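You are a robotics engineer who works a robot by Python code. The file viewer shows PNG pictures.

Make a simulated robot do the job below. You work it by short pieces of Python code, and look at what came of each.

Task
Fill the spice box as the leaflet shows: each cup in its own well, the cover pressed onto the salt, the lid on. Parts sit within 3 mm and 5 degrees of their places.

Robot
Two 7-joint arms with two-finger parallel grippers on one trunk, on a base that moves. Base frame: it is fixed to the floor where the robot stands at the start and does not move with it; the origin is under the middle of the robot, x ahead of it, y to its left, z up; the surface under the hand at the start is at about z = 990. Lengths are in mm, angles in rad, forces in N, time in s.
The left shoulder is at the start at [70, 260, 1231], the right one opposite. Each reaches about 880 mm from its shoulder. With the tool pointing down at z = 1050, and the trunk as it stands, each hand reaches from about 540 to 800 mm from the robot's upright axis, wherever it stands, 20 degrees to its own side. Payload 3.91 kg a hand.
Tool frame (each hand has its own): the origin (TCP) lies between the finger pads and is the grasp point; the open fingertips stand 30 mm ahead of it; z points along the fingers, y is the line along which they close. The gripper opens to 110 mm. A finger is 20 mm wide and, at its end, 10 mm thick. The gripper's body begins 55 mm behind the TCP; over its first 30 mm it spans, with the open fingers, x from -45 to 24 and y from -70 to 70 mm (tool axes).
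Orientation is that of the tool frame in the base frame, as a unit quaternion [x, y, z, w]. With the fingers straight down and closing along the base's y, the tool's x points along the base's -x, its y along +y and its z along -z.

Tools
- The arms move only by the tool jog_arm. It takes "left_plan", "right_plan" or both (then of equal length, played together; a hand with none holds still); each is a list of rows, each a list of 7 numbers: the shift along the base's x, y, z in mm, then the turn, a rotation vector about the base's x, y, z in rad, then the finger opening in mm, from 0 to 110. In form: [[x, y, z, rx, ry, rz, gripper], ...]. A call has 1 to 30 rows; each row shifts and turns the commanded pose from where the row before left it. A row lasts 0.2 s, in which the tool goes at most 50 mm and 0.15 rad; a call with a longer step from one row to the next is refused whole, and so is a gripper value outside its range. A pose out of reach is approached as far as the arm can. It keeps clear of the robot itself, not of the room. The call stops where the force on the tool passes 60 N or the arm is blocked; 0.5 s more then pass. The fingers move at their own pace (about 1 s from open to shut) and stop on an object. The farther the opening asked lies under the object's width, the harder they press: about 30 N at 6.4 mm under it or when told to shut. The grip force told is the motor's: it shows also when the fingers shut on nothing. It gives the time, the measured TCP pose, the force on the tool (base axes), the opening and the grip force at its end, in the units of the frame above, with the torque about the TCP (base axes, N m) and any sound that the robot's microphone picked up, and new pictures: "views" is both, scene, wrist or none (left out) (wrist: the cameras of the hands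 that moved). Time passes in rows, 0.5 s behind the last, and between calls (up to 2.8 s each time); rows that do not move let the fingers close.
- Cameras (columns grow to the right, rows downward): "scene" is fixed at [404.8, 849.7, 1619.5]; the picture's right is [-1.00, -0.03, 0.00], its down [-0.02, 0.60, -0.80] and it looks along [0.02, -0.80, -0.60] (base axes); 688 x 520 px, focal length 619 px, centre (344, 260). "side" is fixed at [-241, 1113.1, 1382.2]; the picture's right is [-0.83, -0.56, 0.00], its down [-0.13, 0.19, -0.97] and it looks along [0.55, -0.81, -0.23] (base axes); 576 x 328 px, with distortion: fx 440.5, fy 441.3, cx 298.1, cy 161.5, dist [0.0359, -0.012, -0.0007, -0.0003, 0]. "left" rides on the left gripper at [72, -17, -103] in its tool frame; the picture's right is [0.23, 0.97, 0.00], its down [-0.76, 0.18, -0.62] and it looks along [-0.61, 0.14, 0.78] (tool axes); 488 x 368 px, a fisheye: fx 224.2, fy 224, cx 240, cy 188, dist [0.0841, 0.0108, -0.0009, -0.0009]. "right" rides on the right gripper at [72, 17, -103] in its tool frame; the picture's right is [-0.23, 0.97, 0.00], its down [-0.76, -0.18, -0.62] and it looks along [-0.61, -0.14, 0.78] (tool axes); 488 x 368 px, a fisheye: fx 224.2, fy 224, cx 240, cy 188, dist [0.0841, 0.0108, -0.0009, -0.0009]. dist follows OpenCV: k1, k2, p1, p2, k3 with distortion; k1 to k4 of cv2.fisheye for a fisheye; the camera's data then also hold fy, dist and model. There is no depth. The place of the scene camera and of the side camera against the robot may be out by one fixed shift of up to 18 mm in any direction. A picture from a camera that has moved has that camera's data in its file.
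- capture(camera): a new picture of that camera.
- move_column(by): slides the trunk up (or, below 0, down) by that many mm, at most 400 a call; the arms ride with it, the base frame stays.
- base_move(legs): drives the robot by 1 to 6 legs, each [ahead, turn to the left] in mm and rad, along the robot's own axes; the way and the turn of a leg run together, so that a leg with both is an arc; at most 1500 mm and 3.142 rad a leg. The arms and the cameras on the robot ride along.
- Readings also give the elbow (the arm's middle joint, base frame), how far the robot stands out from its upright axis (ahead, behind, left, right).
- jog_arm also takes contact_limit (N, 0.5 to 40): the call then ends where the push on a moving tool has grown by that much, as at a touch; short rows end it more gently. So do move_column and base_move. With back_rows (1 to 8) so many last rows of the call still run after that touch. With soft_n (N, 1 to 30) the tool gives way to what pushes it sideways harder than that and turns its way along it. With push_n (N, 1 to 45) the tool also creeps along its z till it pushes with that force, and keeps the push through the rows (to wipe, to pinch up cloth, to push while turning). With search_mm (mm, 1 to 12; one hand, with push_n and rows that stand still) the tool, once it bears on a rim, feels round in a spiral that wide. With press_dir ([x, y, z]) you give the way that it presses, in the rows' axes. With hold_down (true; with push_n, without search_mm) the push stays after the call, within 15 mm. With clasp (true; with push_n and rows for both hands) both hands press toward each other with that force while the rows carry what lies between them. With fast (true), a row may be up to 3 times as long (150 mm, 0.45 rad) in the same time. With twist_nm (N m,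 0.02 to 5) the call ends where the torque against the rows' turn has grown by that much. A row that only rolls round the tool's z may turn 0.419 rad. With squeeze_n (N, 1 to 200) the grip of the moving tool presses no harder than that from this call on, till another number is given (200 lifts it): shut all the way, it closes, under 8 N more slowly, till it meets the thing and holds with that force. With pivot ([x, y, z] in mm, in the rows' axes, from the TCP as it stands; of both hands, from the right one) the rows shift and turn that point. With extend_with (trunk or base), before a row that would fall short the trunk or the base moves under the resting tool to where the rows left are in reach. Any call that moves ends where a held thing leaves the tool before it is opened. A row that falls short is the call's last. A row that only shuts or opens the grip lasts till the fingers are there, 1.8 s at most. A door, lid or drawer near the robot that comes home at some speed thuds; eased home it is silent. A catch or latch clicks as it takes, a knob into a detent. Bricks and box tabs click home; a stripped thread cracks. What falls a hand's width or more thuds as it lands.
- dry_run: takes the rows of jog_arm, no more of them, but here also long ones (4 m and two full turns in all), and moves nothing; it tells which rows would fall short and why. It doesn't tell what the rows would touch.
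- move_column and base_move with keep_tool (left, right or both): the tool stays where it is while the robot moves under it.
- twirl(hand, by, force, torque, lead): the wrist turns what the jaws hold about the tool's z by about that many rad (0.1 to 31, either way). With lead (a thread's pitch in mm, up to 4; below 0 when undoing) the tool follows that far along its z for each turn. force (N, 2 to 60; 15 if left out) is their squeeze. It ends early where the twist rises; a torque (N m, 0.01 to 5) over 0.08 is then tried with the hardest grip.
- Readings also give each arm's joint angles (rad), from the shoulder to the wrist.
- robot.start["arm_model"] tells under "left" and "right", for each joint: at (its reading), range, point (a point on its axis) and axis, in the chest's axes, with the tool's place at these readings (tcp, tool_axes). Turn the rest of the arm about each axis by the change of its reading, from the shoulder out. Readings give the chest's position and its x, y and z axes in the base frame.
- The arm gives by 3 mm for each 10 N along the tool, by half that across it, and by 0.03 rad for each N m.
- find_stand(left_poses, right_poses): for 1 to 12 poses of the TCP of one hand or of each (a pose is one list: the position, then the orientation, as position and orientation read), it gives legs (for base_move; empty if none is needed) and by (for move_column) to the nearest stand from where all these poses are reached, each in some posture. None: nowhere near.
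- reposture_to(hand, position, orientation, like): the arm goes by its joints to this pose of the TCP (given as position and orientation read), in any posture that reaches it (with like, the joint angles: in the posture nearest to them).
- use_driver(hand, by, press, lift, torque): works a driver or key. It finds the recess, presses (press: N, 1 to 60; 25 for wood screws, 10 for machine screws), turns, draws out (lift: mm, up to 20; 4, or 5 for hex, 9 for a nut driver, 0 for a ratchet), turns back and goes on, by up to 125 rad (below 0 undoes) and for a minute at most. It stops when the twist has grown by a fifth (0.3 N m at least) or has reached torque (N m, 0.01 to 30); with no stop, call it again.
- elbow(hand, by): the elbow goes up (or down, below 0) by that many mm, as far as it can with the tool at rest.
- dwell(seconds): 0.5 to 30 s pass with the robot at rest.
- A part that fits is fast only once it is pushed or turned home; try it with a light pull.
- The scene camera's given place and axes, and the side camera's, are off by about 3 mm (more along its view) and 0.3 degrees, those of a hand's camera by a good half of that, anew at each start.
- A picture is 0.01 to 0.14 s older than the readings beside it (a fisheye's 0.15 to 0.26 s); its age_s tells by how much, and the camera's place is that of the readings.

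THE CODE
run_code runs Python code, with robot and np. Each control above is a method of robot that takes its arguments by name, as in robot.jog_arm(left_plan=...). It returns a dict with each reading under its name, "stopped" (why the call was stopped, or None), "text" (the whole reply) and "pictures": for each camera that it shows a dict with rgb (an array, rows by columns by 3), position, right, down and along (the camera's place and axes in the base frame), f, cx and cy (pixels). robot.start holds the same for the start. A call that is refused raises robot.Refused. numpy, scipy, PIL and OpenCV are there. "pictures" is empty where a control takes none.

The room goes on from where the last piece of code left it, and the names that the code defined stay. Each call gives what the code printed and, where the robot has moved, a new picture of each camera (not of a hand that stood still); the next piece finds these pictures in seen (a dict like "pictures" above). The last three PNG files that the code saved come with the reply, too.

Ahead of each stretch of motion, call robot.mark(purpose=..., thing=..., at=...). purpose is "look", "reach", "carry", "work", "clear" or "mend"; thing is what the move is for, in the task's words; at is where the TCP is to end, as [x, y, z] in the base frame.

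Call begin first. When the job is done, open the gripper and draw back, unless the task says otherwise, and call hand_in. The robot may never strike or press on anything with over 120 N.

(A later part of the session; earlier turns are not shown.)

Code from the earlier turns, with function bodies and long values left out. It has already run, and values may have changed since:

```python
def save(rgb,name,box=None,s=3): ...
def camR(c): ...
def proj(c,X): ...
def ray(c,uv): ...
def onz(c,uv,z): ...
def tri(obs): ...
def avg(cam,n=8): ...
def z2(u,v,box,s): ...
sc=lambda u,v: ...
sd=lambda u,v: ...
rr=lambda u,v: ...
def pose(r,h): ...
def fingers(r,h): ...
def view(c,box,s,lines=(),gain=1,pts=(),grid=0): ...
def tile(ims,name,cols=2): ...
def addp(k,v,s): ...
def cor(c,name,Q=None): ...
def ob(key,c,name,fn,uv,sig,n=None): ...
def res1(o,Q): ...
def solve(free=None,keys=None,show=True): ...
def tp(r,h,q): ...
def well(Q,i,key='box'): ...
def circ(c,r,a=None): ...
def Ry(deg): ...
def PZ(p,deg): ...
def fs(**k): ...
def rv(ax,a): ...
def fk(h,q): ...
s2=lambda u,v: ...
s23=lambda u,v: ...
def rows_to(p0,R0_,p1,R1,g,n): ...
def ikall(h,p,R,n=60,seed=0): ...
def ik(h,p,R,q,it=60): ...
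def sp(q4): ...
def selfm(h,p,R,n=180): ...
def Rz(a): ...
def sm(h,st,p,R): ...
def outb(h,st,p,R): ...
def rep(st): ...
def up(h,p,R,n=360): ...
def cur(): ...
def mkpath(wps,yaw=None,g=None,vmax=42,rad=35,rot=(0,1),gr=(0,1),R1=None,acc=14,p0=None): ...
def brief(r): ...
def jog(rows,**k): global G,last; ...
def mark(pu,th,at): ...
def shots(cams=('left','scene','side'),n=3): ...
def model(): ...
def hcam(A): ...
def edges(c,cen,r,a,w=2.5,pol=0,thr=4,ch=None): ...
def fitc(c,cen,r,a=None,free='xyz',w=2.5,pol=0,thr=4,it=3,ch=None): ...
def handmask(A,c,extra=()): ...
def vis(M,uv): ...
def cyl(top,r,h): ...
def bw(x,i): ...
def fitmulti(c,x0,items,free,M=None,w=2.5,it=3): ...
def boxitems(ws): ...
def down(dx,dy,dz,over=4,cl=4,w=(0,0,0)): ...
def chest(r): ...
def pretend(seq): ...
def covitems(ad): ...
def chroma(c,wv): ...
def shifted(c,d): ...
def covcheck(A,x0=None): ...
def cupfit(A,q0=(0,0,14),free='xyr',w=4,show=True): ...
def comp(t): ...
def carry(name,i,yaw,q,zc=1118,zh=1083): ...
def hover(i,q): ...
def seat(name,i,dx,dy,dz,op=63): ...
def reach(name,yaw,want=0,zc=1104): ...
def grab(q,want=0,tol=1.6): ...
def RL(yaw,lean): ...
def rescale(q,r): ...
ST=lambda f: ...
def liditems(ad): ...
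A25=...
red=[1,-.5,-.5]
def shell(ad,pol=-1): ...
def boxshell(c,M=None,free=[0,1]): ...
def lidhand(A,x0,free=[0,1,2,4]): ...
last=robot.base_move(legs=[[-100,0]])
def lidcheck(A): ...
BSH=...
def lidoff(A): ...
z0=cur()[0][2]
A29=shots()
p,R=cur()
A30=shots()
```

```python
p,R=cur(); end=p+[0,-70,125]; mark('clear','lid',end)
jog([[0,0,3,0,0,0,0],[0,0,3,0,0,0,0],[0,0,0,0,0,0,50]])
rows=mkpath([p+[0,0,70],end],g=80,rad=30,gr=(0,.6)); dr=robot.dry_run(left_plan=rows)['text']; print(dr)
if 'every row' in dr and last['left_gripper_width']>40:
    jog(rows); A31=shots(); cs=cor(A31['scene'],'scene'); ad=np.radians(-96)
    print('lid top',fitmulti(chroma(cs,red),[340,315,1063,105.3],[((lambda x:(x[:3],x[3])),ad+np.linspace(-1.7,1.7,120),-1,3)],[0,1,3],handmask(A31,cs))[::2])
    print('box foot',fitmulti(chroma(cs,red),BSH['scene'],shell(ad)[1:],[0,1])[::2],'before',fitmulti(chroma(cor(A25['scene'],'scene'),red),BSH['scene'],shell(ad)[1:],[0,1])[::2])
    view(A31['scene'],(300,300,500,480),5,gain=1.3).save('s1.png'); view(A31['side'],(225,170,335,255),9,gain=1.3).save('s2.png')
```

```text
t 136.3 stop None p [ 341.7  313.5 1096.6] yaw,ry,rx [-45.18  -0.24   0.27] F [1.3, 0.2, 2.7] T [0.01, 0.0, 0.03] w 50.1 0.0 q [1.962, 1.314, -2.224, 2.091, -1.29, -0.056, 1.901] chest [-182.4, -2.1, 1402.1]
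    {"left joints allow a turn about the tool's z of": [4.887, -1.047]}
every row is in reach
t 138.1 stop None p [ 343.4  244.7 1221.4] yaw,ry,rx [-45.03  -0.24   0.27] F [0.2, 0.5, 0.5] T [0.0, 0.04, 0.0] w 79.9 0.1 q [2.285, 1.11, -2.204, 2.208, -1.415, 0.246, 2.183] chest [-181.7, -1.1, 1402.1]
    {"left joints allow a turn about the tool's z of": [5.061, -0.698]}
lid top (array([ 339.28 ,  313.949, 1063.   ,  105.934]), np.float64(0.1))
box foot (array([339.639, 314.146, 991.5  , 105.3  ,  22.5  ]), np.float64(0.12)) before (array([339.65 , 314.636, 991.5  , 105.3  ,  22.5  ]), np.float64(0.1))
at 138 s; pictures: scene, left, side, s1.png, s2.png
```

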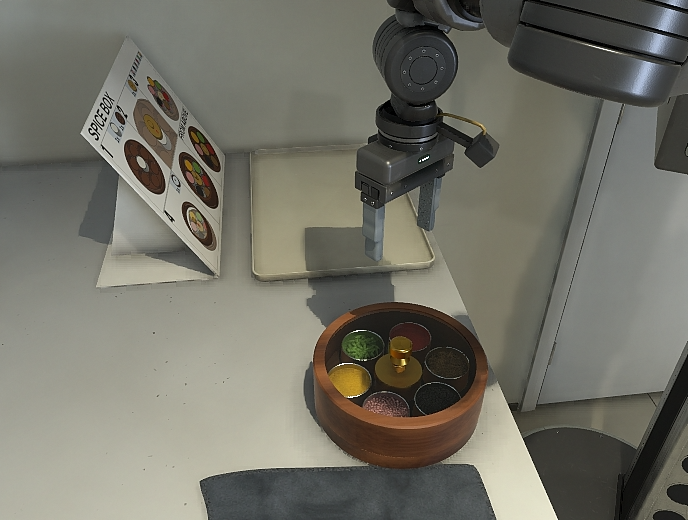

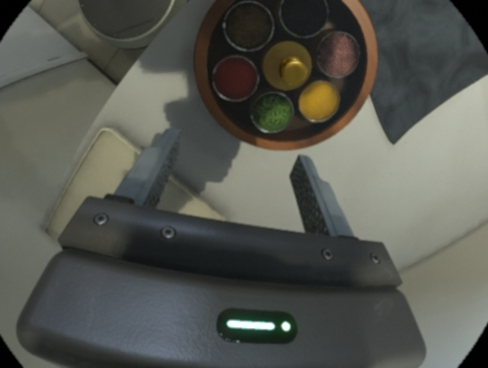

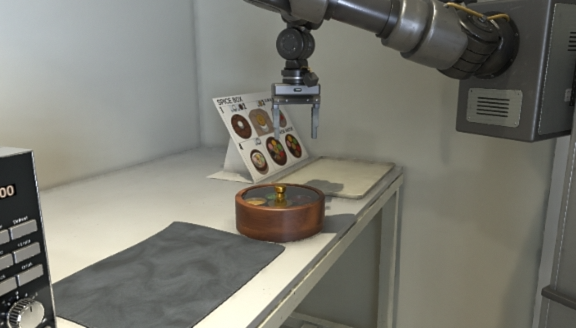

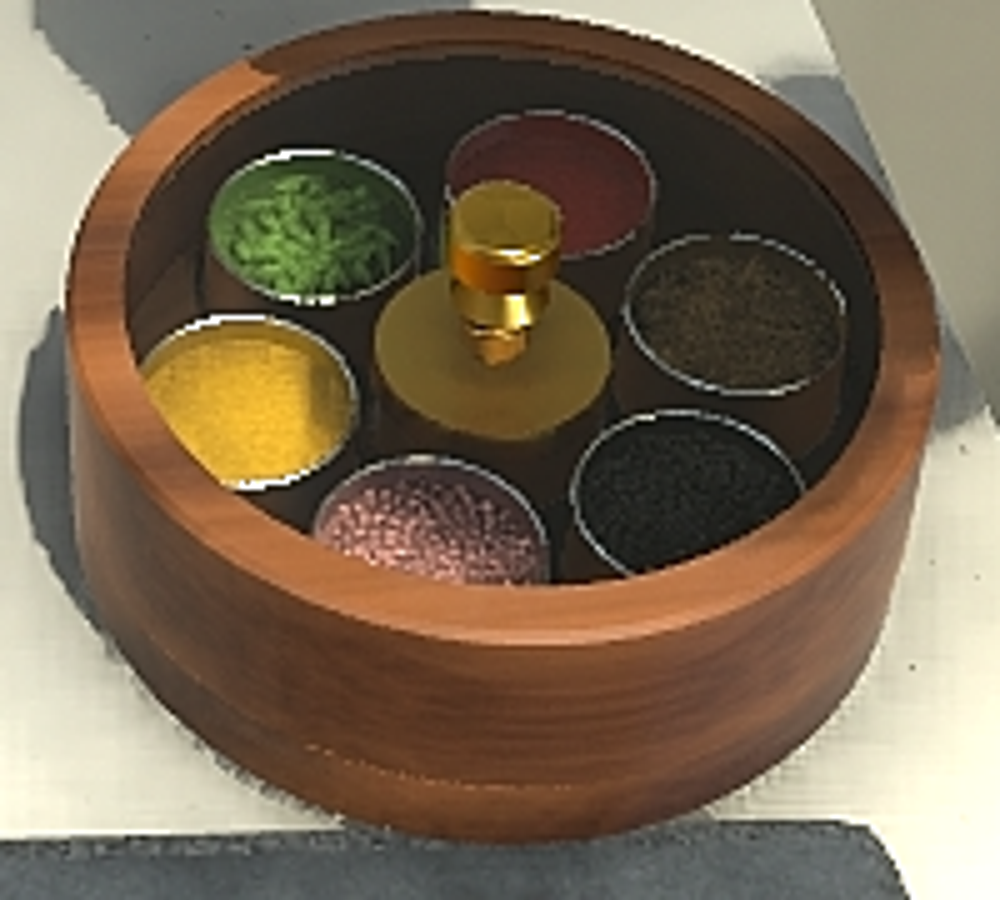

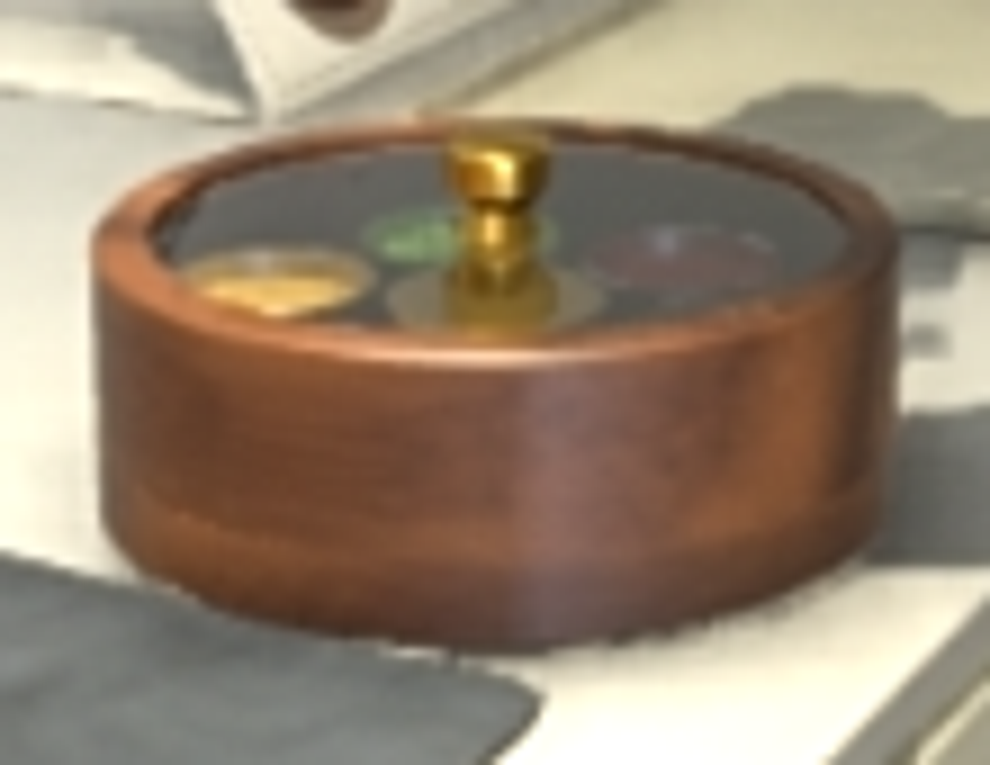

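Request:
hand_in()

```text
Handed in.
```

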